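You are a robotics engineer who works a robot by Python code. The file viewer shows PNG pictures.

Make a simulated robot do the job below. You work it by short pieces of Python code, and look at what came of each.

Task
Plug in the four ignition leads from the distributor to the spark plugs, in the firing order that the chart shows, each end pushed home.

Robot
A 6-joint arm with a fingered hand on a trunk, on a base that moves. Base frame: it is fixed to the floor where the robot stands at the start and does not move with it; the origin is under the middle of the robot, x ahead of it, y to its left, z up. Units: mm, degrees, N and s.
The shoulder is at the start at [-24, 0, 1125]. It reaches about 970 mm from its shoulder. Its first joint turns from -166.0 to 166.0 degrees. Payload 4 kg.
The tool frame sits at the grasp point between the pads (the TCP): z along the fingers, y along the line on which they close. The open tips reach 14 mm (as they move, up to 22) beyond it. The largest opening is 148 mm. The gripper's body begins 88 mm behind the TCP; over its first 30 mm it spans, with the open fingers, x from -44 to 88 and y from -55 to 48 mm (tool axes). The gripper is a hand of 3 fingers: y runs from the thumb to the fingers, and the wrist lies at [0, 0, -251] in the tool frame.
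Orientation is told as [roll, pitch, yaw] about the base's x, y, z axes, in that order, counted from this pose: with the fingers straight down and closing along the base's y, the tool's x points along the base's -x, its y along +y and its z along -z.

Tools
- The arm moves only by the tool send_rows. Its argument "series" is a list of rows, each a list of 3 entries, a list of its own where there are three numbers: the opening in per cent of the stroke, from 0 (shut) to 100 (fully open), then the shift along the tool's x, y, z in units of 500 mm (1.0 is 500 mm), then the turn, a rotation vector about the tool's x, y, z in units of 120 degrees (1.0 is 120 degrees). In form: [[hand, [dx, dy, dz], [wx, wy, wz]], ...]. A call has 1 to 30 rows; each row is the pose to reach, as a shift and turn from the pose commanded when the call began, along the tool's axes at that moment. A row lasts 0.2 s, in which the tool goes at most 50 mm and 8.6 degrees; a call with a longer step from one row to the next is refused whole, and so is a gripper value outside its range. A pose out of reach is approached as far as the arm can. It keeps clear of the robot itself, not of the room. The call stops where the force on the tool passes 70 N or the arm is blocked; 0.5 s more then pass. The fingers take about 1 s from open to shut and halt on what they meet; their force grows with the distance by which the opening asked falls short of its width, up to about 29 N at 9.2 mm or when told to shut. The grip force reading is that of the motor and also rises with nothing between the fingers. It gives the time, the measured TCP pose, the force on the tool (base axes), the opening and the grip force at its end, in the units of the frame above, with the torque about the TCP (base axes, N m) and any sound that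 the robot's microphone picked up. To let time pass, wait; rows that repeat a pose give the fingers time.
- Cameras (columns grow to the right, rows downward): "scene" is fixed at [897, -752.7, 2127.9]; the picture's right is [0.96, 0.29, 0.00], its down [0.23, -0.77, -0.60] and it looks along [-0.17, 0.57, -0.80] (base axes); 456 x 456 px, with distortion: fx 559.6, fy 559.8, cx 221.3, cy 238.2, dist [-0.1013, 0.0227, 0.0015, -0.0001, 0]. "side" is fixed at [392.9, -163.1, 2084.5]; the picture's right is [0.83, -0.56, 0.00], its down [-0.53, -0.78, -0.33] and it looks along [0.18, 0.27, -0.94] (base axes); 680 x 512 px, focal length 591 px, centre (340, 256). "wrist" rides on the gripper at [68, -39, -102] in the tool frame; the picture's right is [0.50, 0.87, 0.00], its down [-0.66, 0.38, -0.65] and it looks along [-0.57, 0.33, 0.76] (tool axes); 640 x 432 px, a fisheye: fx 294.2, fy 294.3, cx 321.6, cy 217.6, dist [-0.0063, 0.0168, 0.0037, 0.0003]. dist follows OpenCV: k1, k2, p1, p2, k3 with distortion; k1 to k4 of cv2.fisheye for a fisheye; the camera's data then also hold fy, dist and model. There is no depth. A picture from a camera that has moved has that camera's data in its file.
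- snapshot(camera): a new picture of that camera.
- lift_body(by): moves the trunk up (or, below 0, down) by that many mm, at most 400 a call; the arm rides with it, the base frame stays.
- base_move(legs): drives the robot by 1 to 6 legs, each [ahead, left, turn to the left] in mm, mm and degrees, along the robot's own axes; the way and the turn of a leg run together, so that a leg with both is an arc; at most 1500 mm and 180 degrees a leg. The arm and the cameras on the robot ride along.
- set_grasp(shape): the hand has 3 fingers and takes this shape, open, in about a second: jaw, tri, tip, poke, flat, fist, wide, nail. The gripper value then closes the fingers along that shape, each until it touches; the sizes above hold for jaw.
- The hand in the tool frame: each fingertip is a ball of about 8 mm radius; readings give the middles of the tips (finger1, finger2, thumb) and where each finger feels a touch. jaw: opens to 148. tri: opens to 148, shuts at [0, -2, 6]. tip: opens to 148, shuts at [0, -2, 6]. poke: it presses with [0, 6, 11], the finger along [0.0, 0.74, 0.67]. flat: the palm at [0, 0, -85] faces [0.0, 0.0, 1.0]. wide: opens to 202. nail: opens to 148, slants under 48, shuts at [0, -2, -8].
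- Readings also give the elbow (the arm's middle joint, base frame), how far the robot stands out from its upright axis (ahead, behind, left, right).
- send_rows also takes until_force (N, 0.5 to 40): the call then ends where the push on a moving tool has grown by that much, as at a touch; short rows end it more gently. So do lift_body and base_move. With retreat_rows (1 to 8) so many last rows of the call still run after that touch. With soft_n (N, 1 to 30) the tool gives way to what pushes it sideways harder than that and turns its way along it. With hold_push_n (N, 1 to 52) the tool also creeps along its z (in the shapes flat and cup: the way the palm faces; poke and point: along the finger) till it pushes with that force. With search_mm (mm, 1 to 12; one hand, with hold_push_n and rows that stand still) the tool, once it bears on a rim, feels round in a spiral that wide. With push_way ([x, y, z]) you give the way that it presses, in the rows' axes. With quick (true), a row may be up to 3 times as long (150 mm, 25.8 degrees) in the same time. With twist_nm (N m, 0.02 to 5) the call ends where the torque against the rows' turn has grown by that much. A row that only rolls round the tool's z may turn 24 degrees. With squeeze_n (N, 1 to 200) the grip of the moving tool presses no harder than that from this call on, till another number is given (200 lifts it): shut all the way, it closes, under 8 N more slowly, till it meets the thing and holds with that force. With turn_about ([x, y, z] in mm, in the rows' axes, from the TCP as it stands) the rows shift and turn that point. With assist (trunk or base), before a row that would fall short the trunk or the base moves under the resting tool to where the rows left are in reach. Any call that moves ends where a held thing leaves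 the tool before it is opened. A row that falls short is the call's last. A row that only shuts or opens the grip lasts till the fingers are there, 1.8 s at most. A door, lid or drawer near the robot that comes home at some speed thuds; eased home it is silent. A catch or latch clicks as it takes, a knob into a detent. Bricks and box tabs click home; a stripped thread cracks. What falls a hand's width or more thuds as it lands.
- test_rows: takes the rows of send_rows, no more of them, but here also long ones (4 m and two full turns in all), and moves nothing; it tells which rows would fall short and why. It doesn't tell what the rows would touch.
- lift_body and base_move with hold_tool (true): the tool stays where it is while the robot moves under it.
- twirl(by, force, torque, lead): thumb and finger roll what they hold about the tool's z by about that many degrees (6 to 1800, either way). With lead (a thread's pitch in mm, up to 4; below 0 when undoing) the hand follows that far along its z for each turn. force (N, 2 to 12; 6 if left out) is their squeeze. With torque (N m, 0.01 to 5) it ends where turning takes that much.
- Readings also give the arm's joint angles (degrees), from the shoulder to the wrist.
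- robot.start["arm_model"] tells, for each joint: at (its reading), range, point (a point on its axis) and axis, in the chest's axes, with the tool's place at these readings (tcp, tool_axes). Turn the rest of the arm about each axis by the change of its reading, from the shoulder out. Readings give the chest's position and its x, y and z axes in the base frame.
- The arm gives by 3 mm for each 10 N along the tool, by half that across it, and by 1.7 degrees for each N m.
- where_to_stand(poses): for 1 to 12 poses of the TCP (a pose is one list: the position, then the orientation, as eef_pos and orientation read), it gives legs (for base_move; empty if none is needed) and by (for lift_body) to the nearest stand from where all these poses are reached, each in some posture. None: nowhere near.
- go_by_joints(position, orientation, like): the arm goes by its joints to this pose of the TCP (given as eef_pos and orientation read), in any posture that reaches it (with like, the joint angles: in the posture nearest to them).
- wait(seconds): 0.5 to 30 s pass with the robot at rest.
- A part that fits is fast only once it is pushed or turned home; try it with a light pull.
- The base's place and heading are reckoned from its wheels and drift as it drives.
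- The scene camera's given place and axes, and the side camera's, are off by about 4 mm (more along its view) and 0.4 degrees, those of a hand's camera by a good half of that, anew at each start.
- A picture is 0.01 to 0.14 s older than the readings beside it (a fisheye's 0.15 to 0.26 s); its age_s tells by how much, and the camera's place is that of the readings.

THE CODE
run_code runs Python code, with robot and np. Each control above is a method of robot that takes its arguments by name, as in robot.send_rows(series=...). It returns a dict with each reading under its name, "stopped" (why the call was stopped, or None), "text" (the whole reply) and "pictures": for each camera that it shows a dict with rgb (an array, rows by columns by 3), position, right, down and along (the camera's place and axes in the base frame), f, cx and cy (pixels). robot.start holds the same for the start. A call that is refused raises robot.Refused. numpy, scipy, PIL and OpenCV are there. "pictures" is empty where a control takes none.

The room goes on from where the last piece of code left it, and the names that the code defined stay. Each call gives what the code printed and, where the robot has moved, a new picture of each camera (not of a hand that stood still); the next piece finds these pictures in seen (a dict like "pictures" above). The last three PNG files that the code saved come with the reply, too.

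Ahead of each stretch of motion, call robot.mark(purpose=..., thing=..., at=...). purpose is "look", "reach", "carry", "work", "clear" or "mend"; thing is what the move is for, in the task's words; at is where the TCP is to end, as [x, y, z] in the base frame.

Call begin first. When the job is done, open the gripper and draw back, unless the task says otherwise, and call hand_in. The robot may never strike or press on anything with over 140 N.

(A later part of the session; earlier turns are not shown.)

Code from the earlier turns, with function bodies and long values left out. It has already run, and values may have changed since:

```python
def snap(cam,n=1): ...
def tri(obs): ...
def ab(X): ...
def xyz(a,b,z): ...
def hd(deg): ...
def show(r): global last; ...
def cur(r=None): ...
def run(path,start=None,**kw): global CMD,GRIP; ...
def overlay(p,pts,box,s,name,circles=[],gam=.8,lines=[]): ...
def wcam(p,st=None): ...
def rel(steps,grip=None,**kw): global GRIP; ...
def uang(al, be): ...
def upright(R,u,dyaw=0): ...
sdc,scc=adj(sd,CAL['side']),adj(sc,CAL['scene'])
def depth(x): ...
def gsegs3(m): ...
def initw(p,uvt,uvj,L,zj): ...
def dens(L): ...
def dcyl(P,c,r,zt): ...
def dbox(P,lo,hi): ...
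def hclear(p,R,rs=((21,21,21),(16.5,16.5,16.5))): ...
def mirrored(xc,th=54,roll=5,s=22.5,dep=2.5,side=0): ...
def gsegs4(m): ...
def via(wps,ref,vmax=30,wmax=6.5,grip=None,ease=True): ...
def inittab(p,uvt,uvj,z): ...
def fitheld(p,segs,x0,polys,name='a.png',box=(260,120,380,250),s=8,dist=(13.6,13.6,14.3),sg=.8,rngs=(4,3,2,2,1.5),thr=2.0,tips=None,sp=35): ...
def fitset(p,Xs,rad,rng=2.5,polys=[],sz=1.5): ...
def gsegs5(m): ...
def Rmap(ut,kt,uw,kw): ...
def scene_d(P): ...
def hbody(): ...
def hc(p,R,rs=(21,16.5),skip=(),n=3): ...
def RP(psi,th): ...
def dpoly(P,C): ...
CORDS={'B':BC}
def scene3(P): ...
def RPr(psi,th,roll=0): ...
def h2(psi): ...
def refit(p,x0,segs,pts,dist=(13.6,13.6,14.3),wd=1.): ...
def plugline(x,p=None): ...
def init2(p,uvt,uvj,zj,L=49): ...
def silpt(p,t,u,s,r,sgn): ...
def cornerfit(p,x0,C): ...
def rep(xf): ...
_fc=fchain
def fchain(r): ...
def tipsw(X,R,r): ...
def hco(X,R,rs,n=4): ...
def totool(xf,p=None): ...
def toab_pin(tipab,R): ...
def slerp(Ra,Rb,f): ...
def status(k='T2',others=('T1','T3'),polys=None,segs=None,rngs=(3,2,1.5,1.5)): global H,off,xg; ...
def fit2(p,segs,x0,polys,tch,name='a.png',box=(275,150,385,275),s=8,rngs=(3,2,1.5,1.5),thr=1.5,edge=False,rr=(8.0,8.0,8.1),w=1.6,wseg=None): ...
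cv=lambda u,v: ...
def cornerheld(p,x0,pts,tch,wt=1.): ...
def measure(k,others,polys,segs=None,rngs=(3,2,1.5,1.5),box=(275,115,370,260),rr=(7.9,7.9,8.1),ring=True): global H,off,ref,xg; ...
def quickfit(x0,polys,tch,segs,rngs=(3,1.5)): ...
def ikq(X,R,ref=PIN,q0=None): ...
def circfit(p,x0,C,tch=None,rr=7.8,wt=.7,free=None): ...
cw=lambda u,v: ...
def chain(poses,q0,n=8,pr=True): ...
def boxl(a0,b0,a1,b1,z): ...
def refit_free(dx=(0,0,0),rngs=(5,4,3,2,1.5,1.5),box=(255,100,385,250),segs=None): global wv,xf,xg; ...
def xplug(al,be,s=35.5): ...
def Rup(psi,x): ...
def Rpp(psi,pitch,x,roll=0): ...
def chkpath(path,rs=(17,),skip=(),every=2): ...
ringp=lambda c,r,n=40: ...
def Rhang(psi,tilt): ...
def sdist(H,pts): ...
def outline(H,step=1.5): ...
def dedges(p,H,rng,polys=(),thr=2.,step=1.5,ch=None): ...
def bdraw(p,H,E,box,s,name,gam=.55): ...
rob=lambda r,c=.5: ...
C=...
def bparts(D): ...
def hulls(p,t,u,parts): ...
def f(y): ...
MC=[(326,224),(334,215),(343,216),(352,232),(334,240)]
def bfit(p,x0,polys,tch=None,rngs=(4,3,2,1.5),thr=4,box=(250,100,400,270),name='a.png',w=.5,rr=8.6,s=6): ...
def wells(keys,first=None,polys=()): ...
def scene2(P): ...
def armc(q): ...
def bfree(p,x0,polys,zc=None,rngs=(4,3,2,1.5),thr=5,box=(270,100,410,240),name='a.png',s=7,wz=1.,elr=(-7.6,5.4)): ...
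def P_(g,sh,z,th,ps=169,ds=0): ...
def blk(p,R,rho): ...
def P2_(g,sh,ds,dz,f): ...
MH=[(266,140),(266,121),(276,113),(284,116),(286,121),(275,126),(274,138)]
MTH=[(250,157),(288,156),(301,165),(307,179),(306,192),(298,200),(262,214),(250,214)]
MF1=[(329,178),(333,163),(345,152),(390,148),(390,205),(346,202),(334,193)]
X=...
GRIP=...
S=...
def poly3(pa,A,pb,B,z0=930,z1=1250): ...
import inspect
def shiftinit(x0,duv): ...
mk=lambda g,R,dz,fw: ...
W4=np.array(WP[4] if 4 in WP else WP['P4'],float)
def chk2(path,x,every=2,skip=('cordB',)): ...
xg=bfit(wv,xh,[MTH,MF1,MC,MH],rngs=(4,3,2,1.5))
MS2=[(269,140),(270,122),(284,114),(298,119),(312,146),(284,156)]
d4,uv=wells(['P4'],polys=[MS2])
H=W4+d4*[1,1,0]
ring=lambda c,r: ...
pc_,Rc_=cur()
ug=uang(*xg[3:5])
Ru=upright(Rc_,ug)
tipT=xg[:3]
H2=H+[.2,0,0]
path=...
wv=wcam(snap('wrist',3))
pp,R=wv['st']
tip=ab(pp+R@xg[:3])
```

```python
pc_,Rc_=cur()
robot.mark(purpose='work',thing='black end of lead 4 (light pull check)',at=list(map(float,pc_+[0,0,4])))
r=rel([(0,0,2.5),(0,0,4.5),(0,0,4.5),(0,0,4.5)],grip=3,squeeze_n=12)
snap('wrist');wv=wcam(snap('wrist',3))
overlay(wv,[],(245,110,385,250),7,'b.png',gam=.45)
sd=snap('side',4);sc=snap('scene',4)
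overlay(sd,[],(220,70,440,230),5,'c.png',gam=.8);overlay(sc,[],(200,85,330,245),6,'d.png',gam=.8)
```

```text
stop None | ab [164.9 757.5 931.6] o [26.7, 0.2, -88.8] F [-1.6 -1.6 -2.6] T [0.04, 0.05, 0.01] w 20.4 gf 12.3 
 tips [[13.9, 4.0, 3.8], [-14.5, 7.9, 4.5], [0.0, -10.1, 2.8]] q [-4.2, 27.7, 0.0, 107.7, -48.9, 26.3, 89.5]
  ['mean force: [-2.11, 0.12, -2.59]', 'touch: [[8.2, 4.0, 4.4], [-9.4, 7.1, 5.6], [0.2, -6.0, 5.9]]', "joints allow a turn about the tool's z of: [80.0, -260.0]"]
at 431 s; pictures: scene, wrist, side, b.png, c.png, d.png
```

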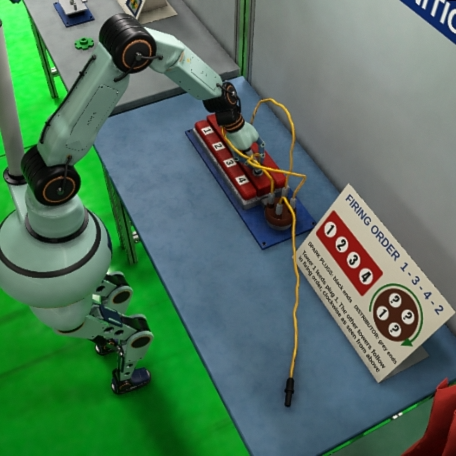

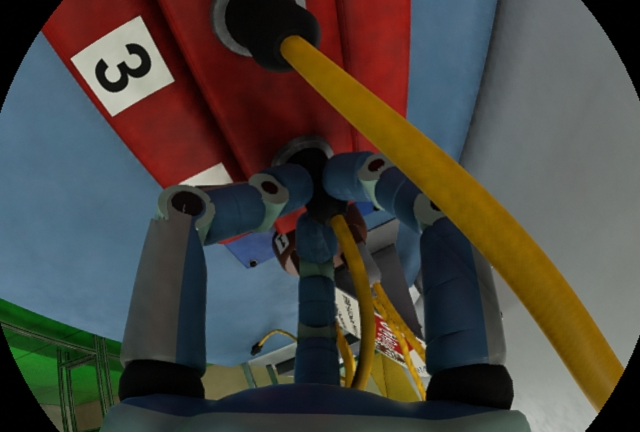

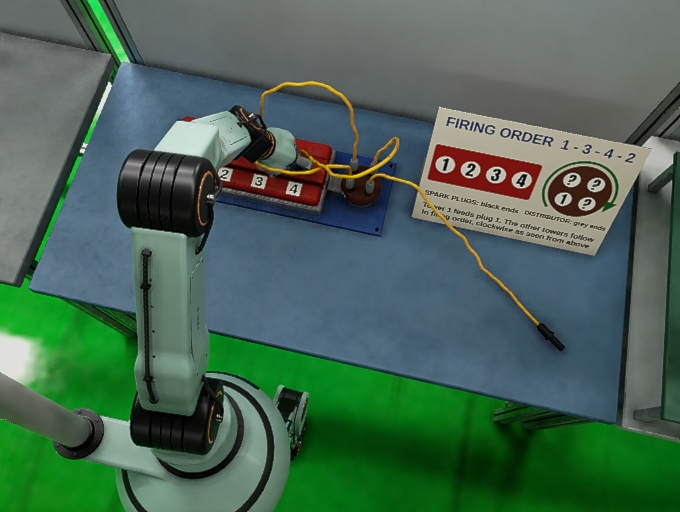

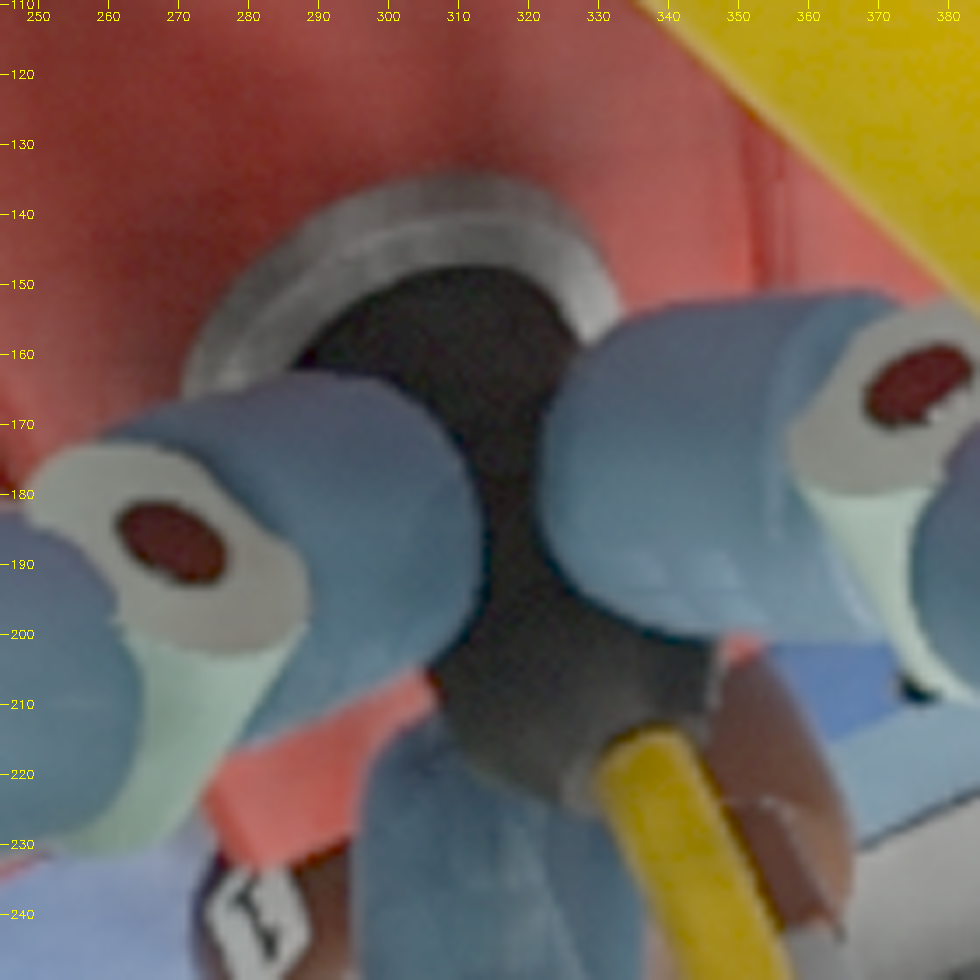

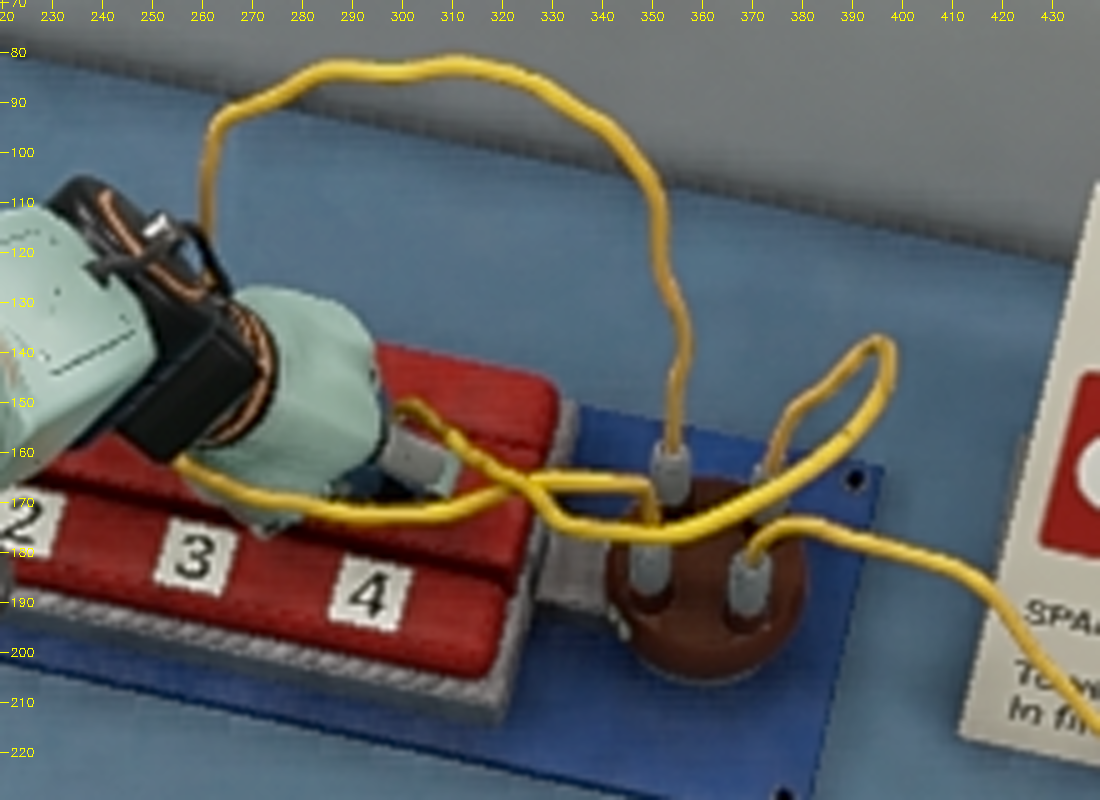

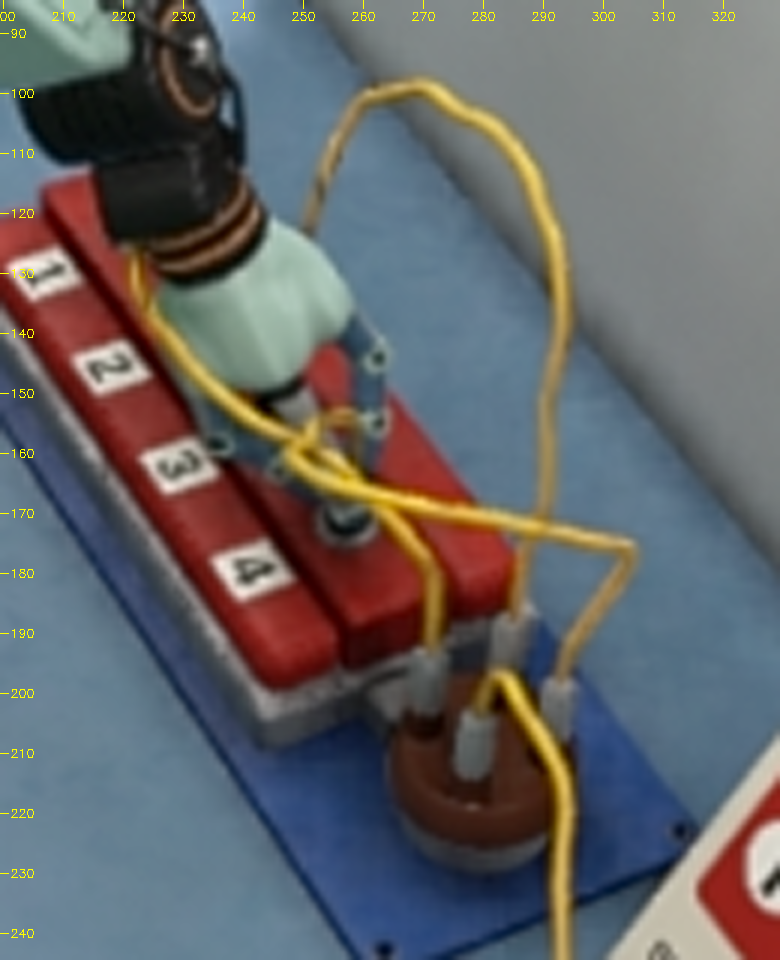

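```python
pc_,Rc_=cur();t0=ab(pc_);h=ab(hd(228));e0=np.zeros(3)
pre=[(22.5,pc_+xyz(0,0,-1.2),Rc_),(22.5,pc_+xyz(0,0,-1.2),Rc_)]
steps=[(0,6),(1.5,19),(7,36),(16,58),(24,85),(28,115),(30,145),(33,170),(36,186)]
path=pre+[(22.5,pc_+xyz(*(h*b+[0,0,z])),Rc_) for b,z in steps]
chkpath(path,rs=(24,),skip=('cordB',),every=2)
robot.mark(purpose='clear',thing='black end of lead 4',at=list(map(float,path[-1][1])))
r=run(path)
sd=snap('side',4);sc=snap('scene',4)
overlay(sd,[],(160,50,440,230),4,'c.png',gam=.8);overlay(sc,[],(190,65,330,245),6,'d.png',gam=.8)
```

```text
0 [165. 758. 930.] [ -4.  28.   0. 108. -50.  26.  90.] 0.0 [('cordA', -30.8), ('ridge', 7.4)]
2 [165. 758. 938.] [ -4.  27.   0. 108. -48.  27.  89.] 0.0 [('cordA', -25.5), ('cordD', 12.0)]
4 [160. 752. 968.] [ -5.  23.   0. 108. -44.  29.  84.] 0.0 [('cordA', -18.9), ('cordD', 16.2)]
6 [ 149.  740. 1017.] [ -7.  17.   0. 108. -38.  35.  79.] 0.0 [('cordA', -0.8), ('cordD', 7.7)]
8 [ 145.  735. 1077.] [ -7.  12.   0. 105. -32.  42.  72.] 0.0 [('cordA', -2.6), ('cordD', 7.0)]
10 [ 141.  731. 1118.] [ -8.   9.   0. 103. -30.  47.  68.] 0.0 [('cordD', 20.2), ('cordA', 32.9)]
rows 11 max joint step 3.7
stop stopped in row 11: the force on the tool passed its limit at 77 N (the readings are from after the stop); the commanded pose is now the measured one | ab [ 153.6  746.3 1039.7] o [29.7, 1.6, -88.3] F [  4.8  10.4 -26.3] T [0.5, -0.96, 0.02] w 33.6 gf 0.0 
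 tips [[20.6, 12.1, 6.4], [-20.3, 12.8, 6.6], [-0.7, -23.9, 5.8]] q [-6.7, 14.4, 0.0, 109.0, -41.4, 34.4, 81.2]
  ["joints allow a turn about the tool's z of: [90.0, -250.0]", 'stops so far: 1, the hardest at 77 N', 'stopped in row 11: the force on the tool passed its limit at 77 N (the readings are from after the stop); the commanded pose is now the measured one']
at 435 s; hardest force stop 77 N; pictures: scene, wrist, side, c.png, d.png
```

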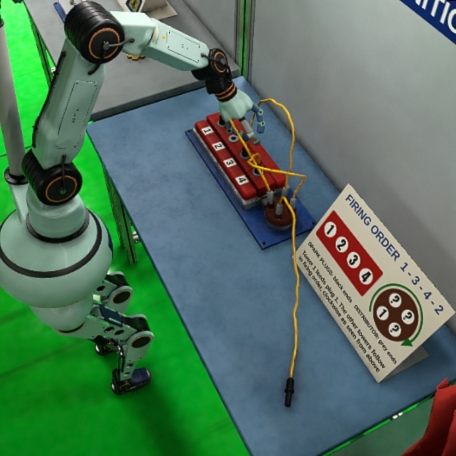

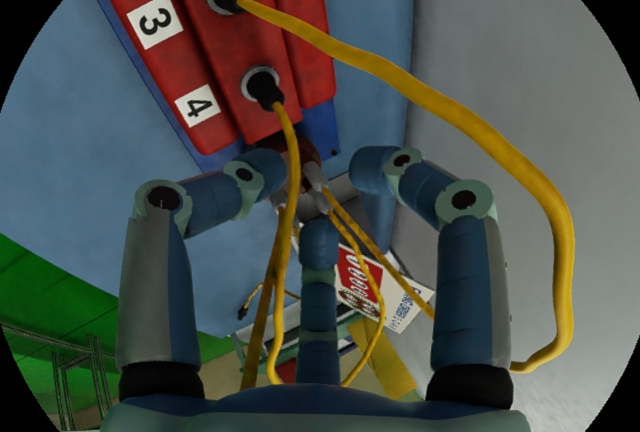

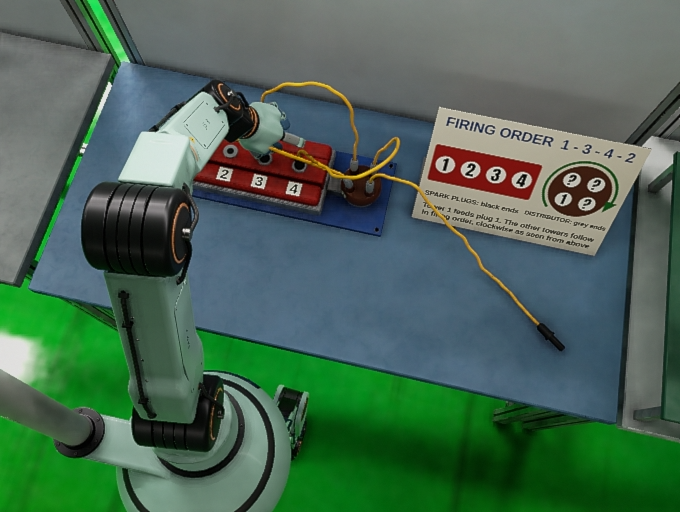

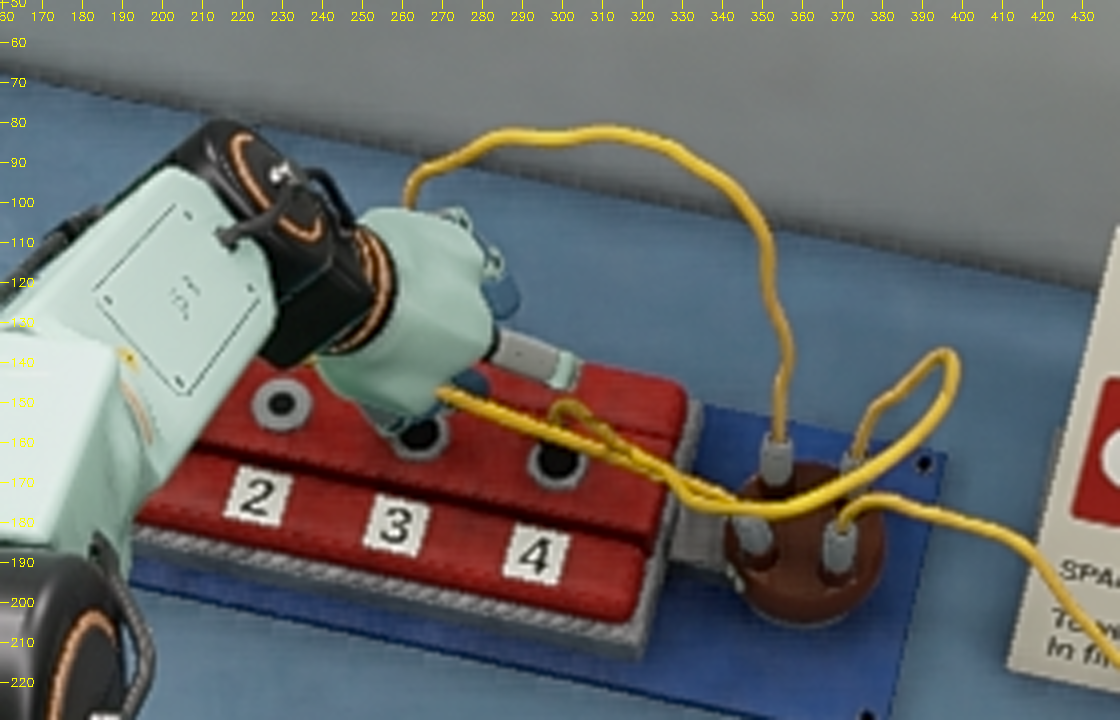

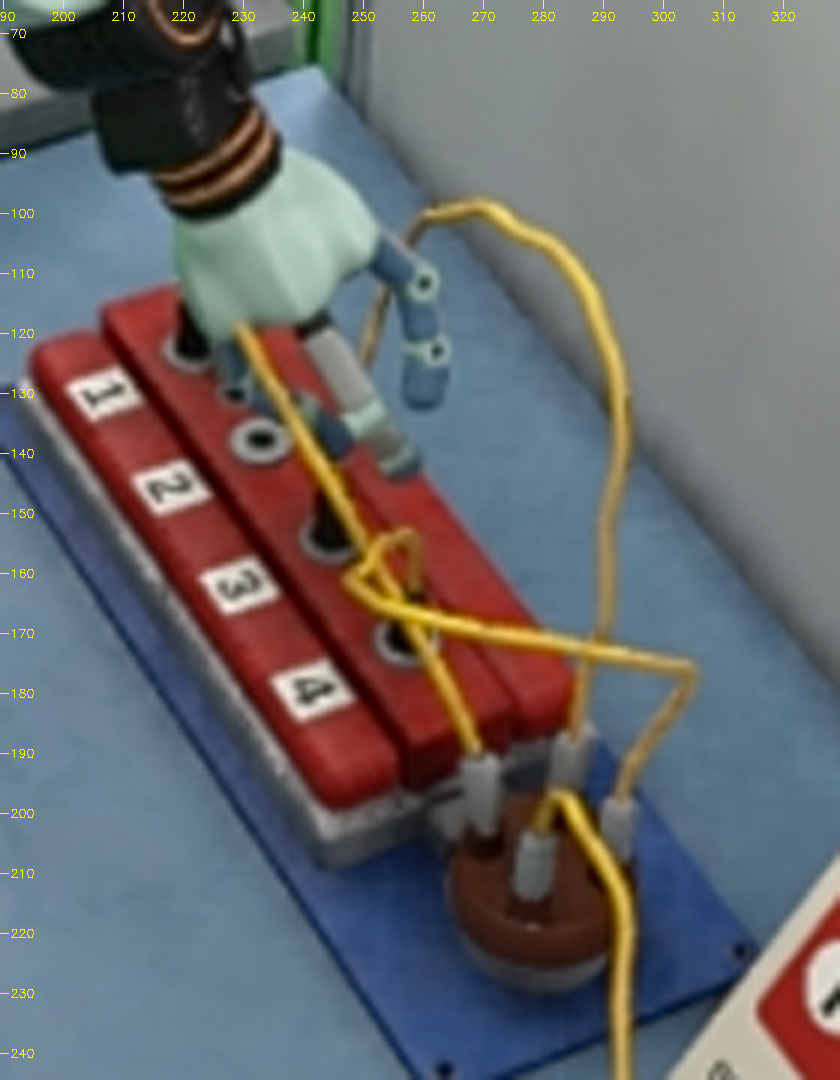

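```python
pc_,Rc_=cur();F=np.array(last['ft_force']);T=np.array(last['wrist_torque'])*1000
r0=np.cross(F,T)/(F@F);fh=F/np.linalg.norm(F)
for t in (-60,-80,-100,-120,-140):print(t,(Rc_.T@(r0+t*fh)).round(),ab(pc_+r0+t*fh).round())
print('F tool',(Rc_.T@F).round(1))
sd=snap('side',8);sc=snap('scene',8);wv=wcam(snap('wrist',4))
overlay(sd,[],(325,140,405,215),12,'c.png',gam=.7);overlay(sc,[],(205,95,305,235),8,'d.png',gam=.6)
overlay(wv,[],(230,100,390,260),6,'b.png',gam=.5)
```

```text
-60 [-21. -27. -62.] [ 134.  691. 1080.]
-80 [-23. -24. -82.] [ 131.  684. 1098.]
-100 [ -25.  -22. -102.] [ 128.  677. 1116.]
-120 [ -26.  -19. -121.] [ 124.  669. 1135.]
-140 [ -28.  -17. -141.] [ 121.  662. 1153.]
F tool [ 2.5 -3.5 28.4]
at 435 s; pictures: c.png, d.png, b.png
```

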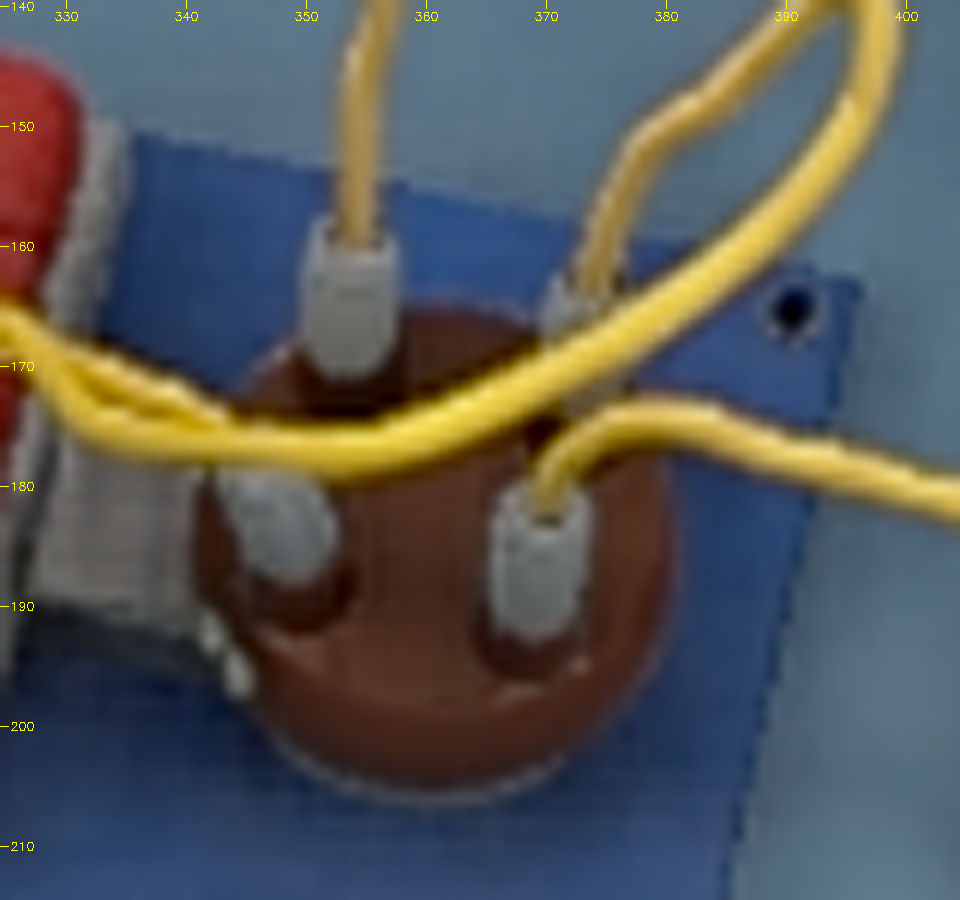

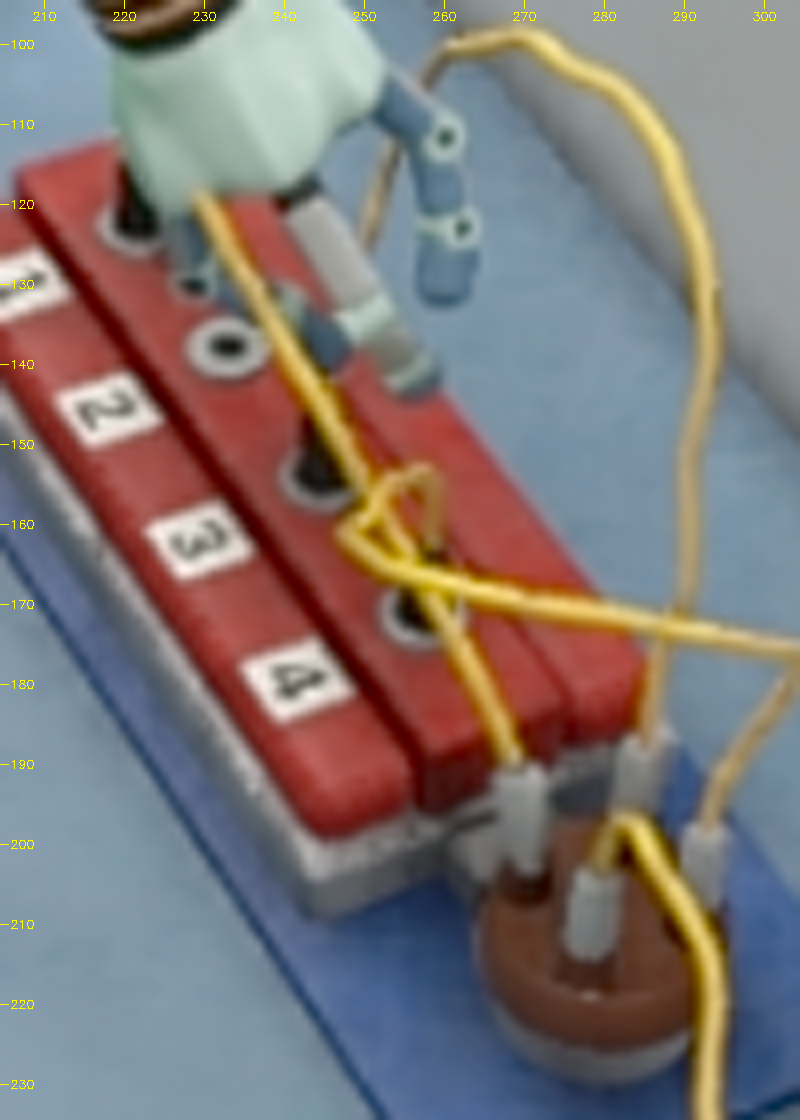

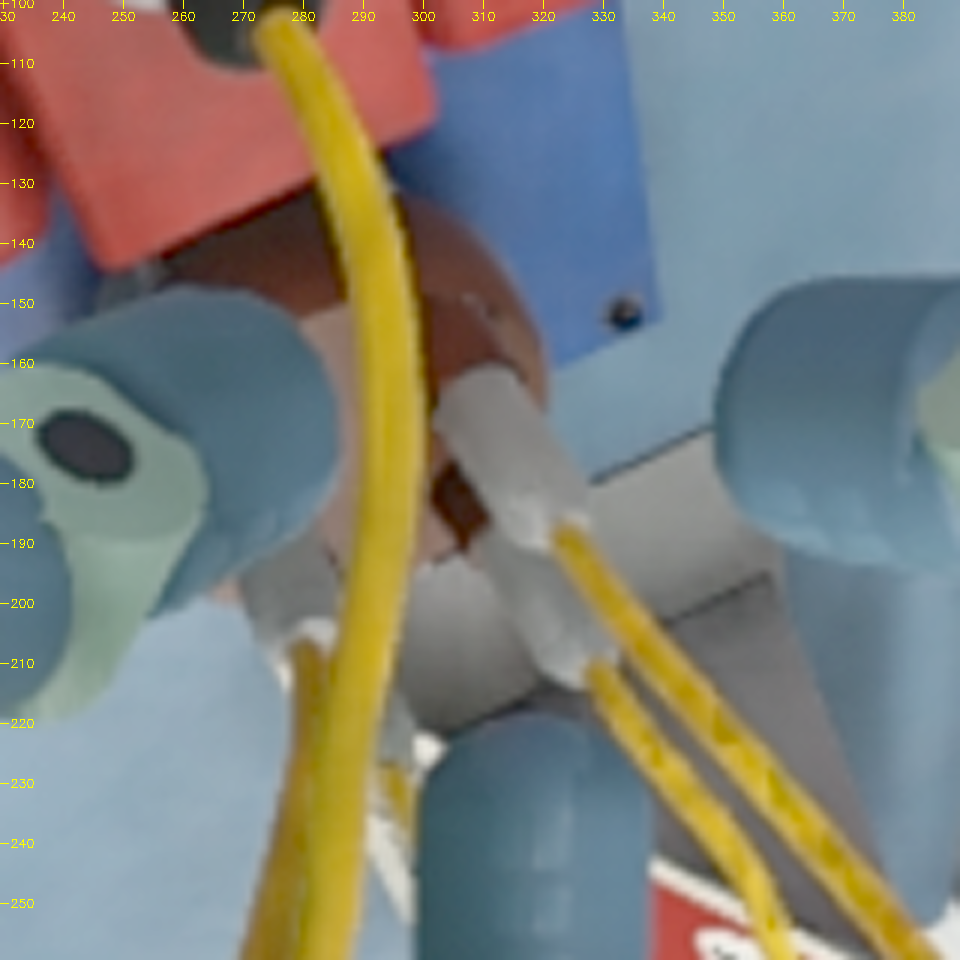

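```python
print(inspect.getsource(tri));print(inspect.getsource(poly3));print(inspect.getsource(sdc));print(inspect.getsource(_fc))
S,C=sdc(sd),scc(sc)
def tp(X):return (Rc_.T@(X-pc_)).round(1)
X=tri([(S,269.5,147),(C,229.3,118.3)]) if True else None
print(X)
```

```text
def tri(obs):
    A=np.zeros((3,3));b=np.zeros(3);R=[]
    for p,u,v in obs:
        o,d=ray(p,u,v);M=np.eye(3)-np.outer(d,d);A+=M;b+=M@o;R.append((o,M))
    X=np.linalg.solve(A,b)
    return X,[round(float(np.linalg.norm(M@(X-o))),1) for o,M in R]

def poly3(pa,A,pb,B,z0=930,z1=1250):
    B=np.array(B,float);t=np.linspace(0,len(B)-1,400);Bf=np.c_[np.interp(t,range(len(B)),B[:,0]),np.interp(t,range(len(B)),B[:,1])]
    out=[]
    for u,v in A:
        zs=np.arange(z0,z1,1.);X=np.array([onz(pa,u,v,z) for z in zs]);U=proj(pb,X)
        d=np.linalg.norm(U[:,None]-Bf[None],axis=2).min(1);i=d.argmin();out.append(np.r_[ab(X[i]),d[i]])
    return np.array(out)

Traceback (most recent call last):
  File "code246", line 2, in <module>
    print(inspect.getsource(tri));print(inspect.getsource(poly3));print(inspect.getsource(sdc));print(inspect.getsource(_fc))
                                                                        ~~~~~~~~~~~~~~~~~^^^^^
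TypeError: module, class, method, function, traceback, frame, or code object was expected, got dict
at 435 s; pictures: none, as the robot has not moved
```

```python
S=dict(sdc);S['rgb']=sd['rgb'];C=dict(scc);C['rgb']=sc['rgb']
def tp(X):return (Rc_.T@(X-pc_)).round(1)
X,e=tri([(S,269.5,147),(C,229.3,118.3)]);print(ab(X).round(),tp(X),e)
P=poly3(S,[(270,147),(280,151),(290,155),(300,159),(310,163),(320,166.5),(335,171.5)],C,[(229.3,118.3),(236,131),(243,144),(250,157),(258,171),(264,181),(268,189)],z0=930,z1=1200)
for q_ in P:print(q_.round(),tp(xyz(*q_[:3])))
ch=fchain((24,24,24));print(ch[np.abs(ch[:,0])<1].round())
th=[pc_+Rc_@v[:3] for v in ch[np.abs(ch[:,0])<1]]
overlay(S,th,(215,90,315,175),11,'c.png',gam=.7)
overlay(C,th,(200,80,280,160),11,'d.png',gam=.7)
```

```text
[ 151.  672. 1129.] [ -44.4   -5.3 -107.4] [0.2, 0.2]
[ 152.  672. 1130.    0.] [ -45.2   -4.2 -107.9]
[ 169.  673. 1121.    0.] [-58.2   2.3 -94.2]
[ 186.  677. 1105.    0.] [-68.2   6.9 -73.4]
[ 202.  684. 1085.    0.] [-76.8  10.7 -48.5]
[ 220.  689. 1066.    0.] [-86.6  15.1 -24.5]
[ 239.  690. 1059.    0.] [-101.    23.5  -12.1]
[ 268.  694. 1043.    0.] [-120.3   35.1   12.3]
[[  0. -26.   4.   9.]
 [  0. -28.   1.   9.]
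 [  0. -29.  -2.   9.]
 [  0. -31.  -5.   9.]
 [  0. -33.  -8.   9.]
 [  0. -34. -11.   9.]
 [  0. -34. -11.   9.]
 [  0. -38. -17.   9.]
 [  0. -42. -22.   9.]
 [  0. -46. -27.  10.]
 [  0. -50. -33.  10.]
 [  0. -54. -38.  10.]
 [  0. -54. -38.  10.]
 [  0. -51. -48.  10.]
 [  0. -47. -58.  10.]
 [  0. -43. -68.  11.]
 [  0. -39. -78.  11.]
 [  0. -35. -88.  11.]
 [  0. -38.  -8.  10.]]
at 435 s; pictures: c.png, d.png
```

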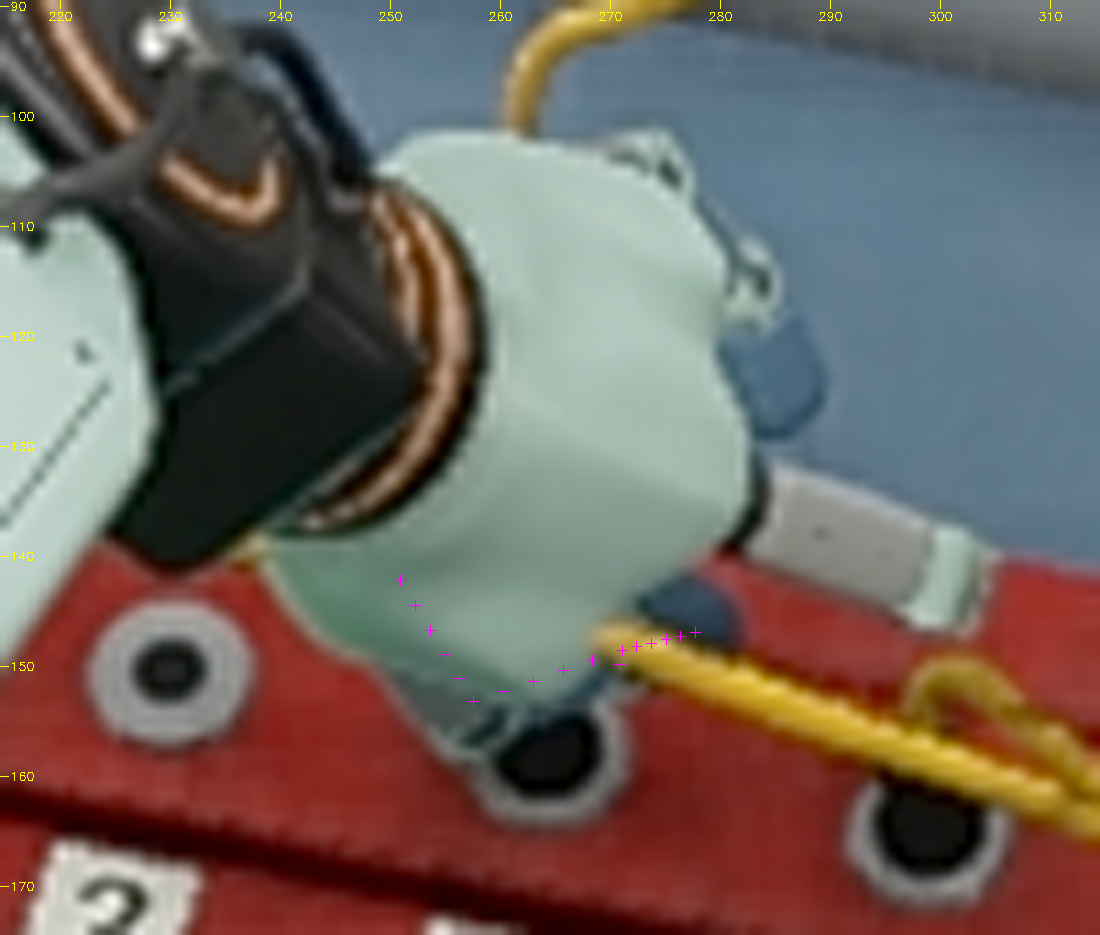

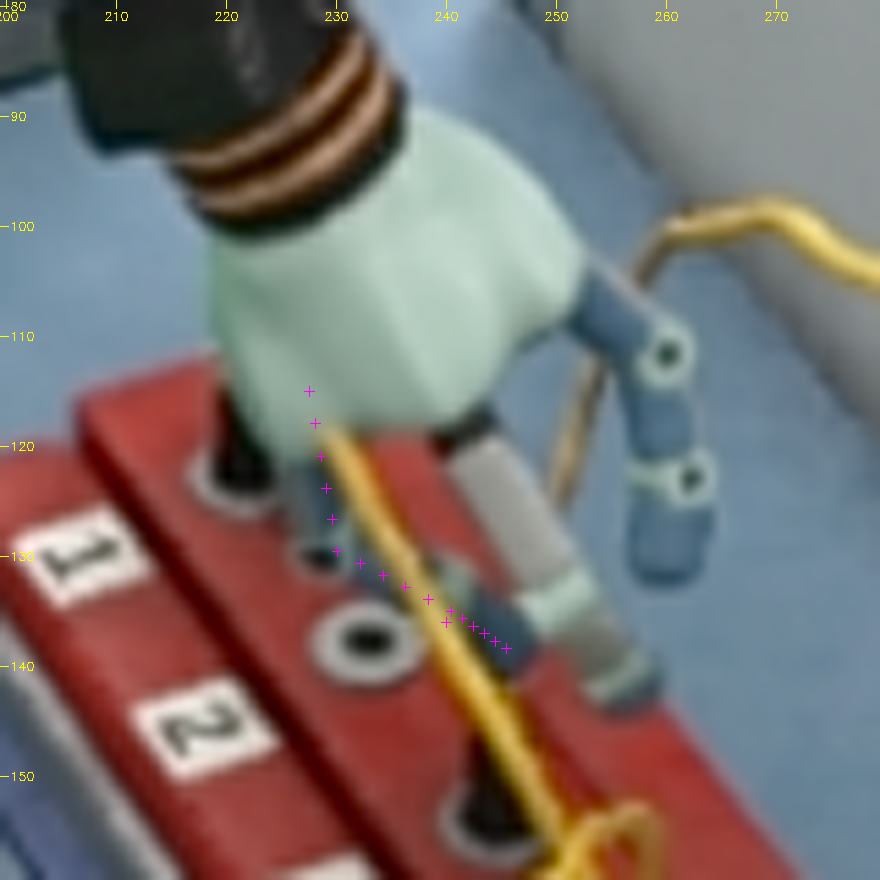

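```python
pc_,Rc_=cur();t0=ab(pc_)
path=via([(t0+[2,6,-28],Rc_),(t0+[7,24,-52],Rc_),(t0+[11,44,-52],Rc_)],np.zeros(3),vmax=14)
chkpath(path,rs=(24,),skip=('cordB','cordA'),every=2)
robot.mark(purpose='mend',thing='lead 1 caught on the hand',at=list(map(float,path[-1][1])))
r=run(path)
sd=snap('side',4);sc=snap('scene',4)
overlay(sd,[],(160,60,420,220),5,'c.png',gam=.8);overlay(sc,[],(195,75,325,235),7,'d.png',gam=.7)
```

```text
0 [ 154.  747. 1035.] [ -7.  15.   0. 109. -42.  33.  82.] 0.0 [('cordD', 9.9), ('bootP3', 84.5)]
2 [ 156.  753. 1011.] [ -6.  18.   0. 109. -45.  31.  85.] 0.0 [('cordD', 10.3), ('bootP3', 64.2)]
4 [159. 766. 990.] [ -5.  21.   0. 108. -47.  29.  87.] 0.0 [('cordD', 10.7), ('bootP3', 47.2)]
6 [164. 786. 988.] [ -5.  24.   0. 104. -45.  30.  84.] 0.0 [('cordD', -3.9), ('bootP3', 45.1)]
7 [165. 790. 988.] [ -4.  24.   0. 103. -44.  30.  83.] 0.0 [('cordD', -5.5), ('bootP3', 45.6)]
rows 8 max joint step 2.4
stop None | ab [160.9 785.3 996.5] o [28.4, 0.9, -88.6] F [ 0.1 -0.2  0.6] T [0.0, 0.0, 0.0] w 33.7 gf 0.1 
 tips [[20.6, 12.1, 6.4], [-20.3, 12.8, 6.6], [-0.7, -23.9, 5.8]] q [-4.7, 23.9, 0.0, 101.3, -40.0, 33.0, 78.9]
  ["joints allow a turn about the tool's z of: [90.0, -250.0]", 'stops so far: 1, the hardest at 77 N']
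at 437 s; pictures: scene, wrist, side, c.png, d.png
```

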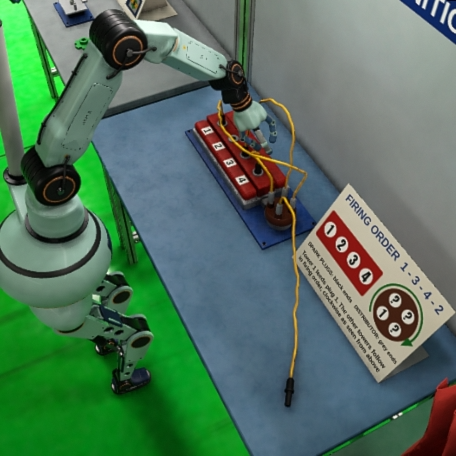

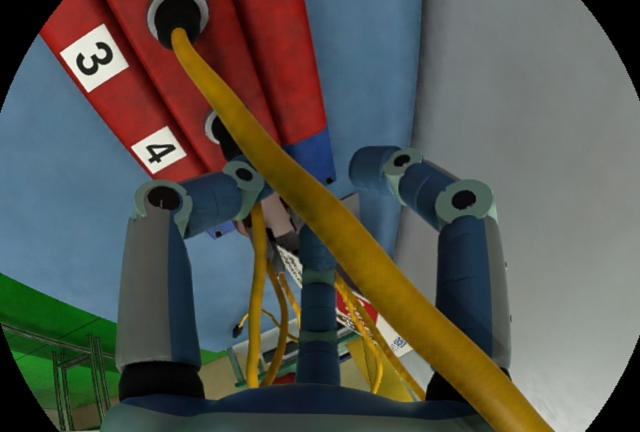

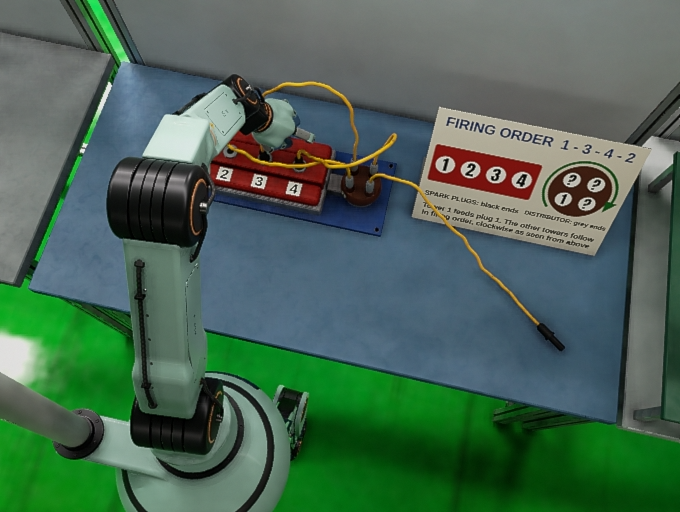

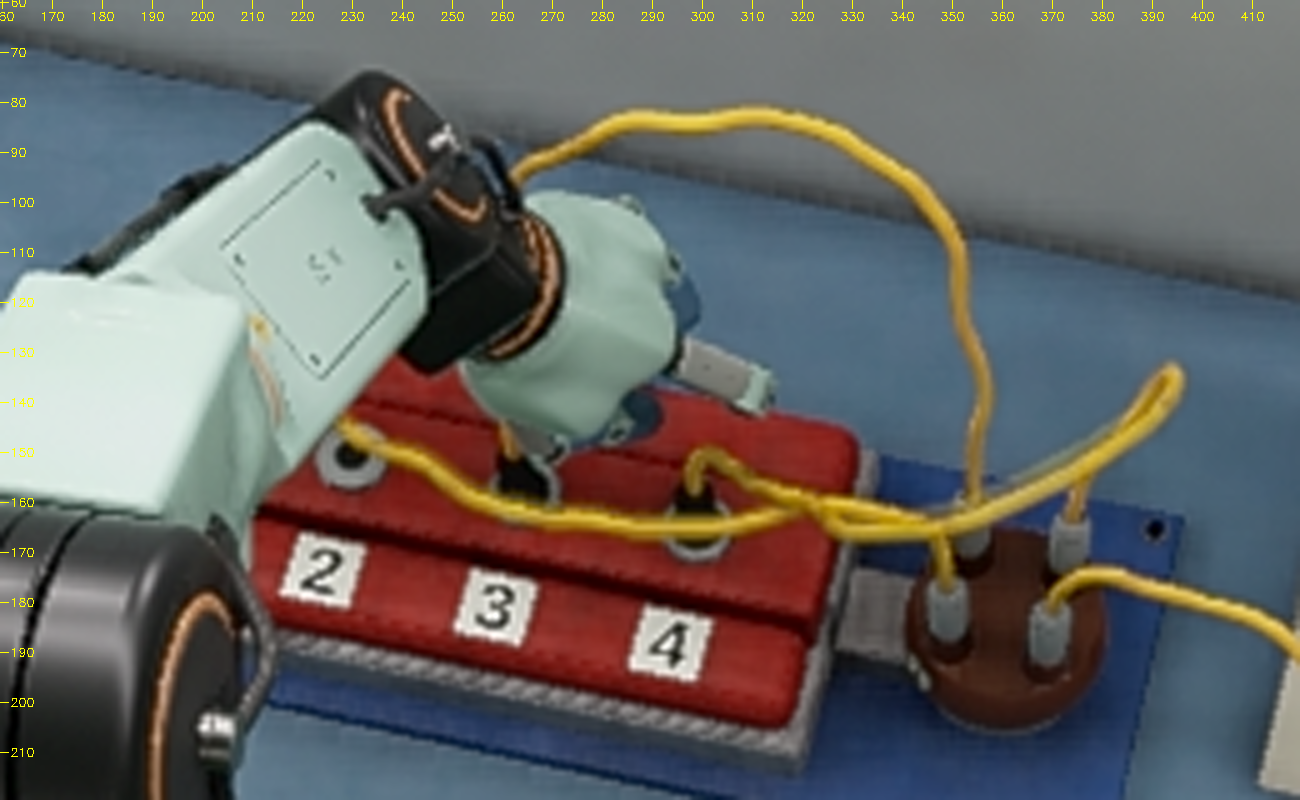

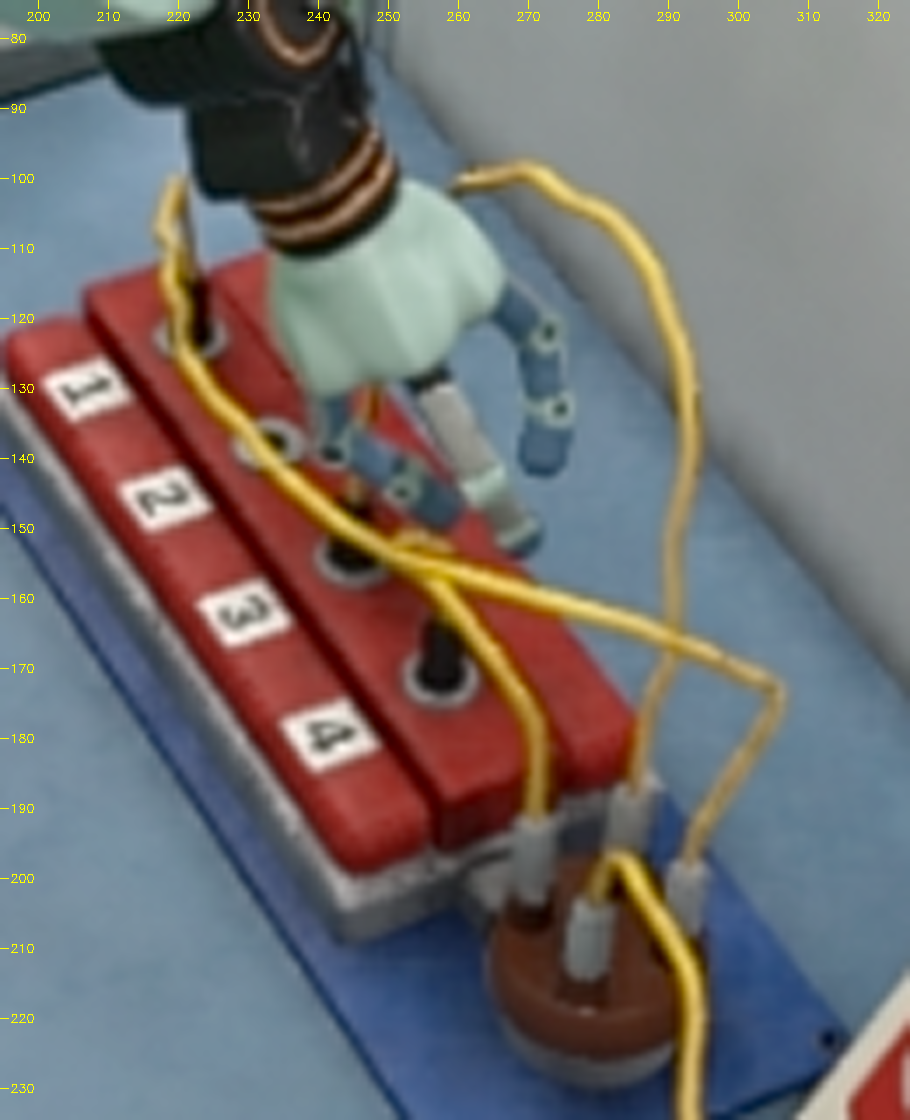

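```python
sd=snap('side',6);sc=snap('scene',6);S['rgb']=sd['rgb'];C['rgb']=sc['rgb']
A_s=[(229,144),(237,150),(245,152.5),(255,160),(270,163),(285,164.5),(300,165),(312,163.5),(322,161),(335,162),(346,165)]
A_c=[(218.5,106),(220,116),(220.5,125),(226,133),(235,142),(242,149),(250,153.5),(257,157.5),(264,167),(270,175),(272,182),(271,191)]
PA=poly3(S,A_s,C,A_c,z0=980,z1=1150);print(PA.round())
B_s=[(298.5,156),(300,151),(305,152),(312,157),(321,160),(327,166),(338,167),(350,165),(362,160),(375,152),(388,144),(394,137),(393,133)]
B_c=[(257,163),(258,154),(253,151.5),(251,154),(258,157),(270,159.5),(282,162.5),(292,166),(300,170),(306,173)]
PB=poly3(S,B_s,C,B_c,z0=940,z1=1200);print(PB.round())
overlay(S,[],(280,120,410,200),9,'c.png',gam=.8,lines=[np.array([xyz(*p[:3]) for p in CORDS['D']])]);overlay(C,[],(235,135,315,215),12,'d.png',gam=.7)
```

```text
[[  61.  686. 1080.    0.]
 [  77.  681. 1072.    0.]
 [  99.  670. 1091.    0.]
 [ 121.  660. 1088.    0.]
 [ 143.  676. 1058.    0.]
 [ 174.  675. 1067.    0.]
 [ 200.  686. 1055.    0.]
 [ 222.  694. 1057.    0.]
 [ 239.  706. 1053.    0.]
 [ 261.  726. 1020.    0.]
 [ 293.  679. 1109.    0.]]
[[ 179.  739.  988.    0.]
 [ 180.  750.  990.    0.]
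 [ 193.  742. 1005.    0.]
 [ 212.  727. 1019.    0.]
 [ 237.  708. 1051.    0.]
 [ 249.  707. 1033.    1.]
 [ 274.  693. 1066.    0.]
 [ 301.  674. 1121.    0.]
 [ 321.  686. 1127.    0.]
 [ 340.  708. 1126.    0.]
 [ 360.  734. 1119.    0.]
 [ 367.  767. 1092.    0.]
 [ 363.  790. 1067.    0.]]
at 437 s; pictures: c.png, d.png
```

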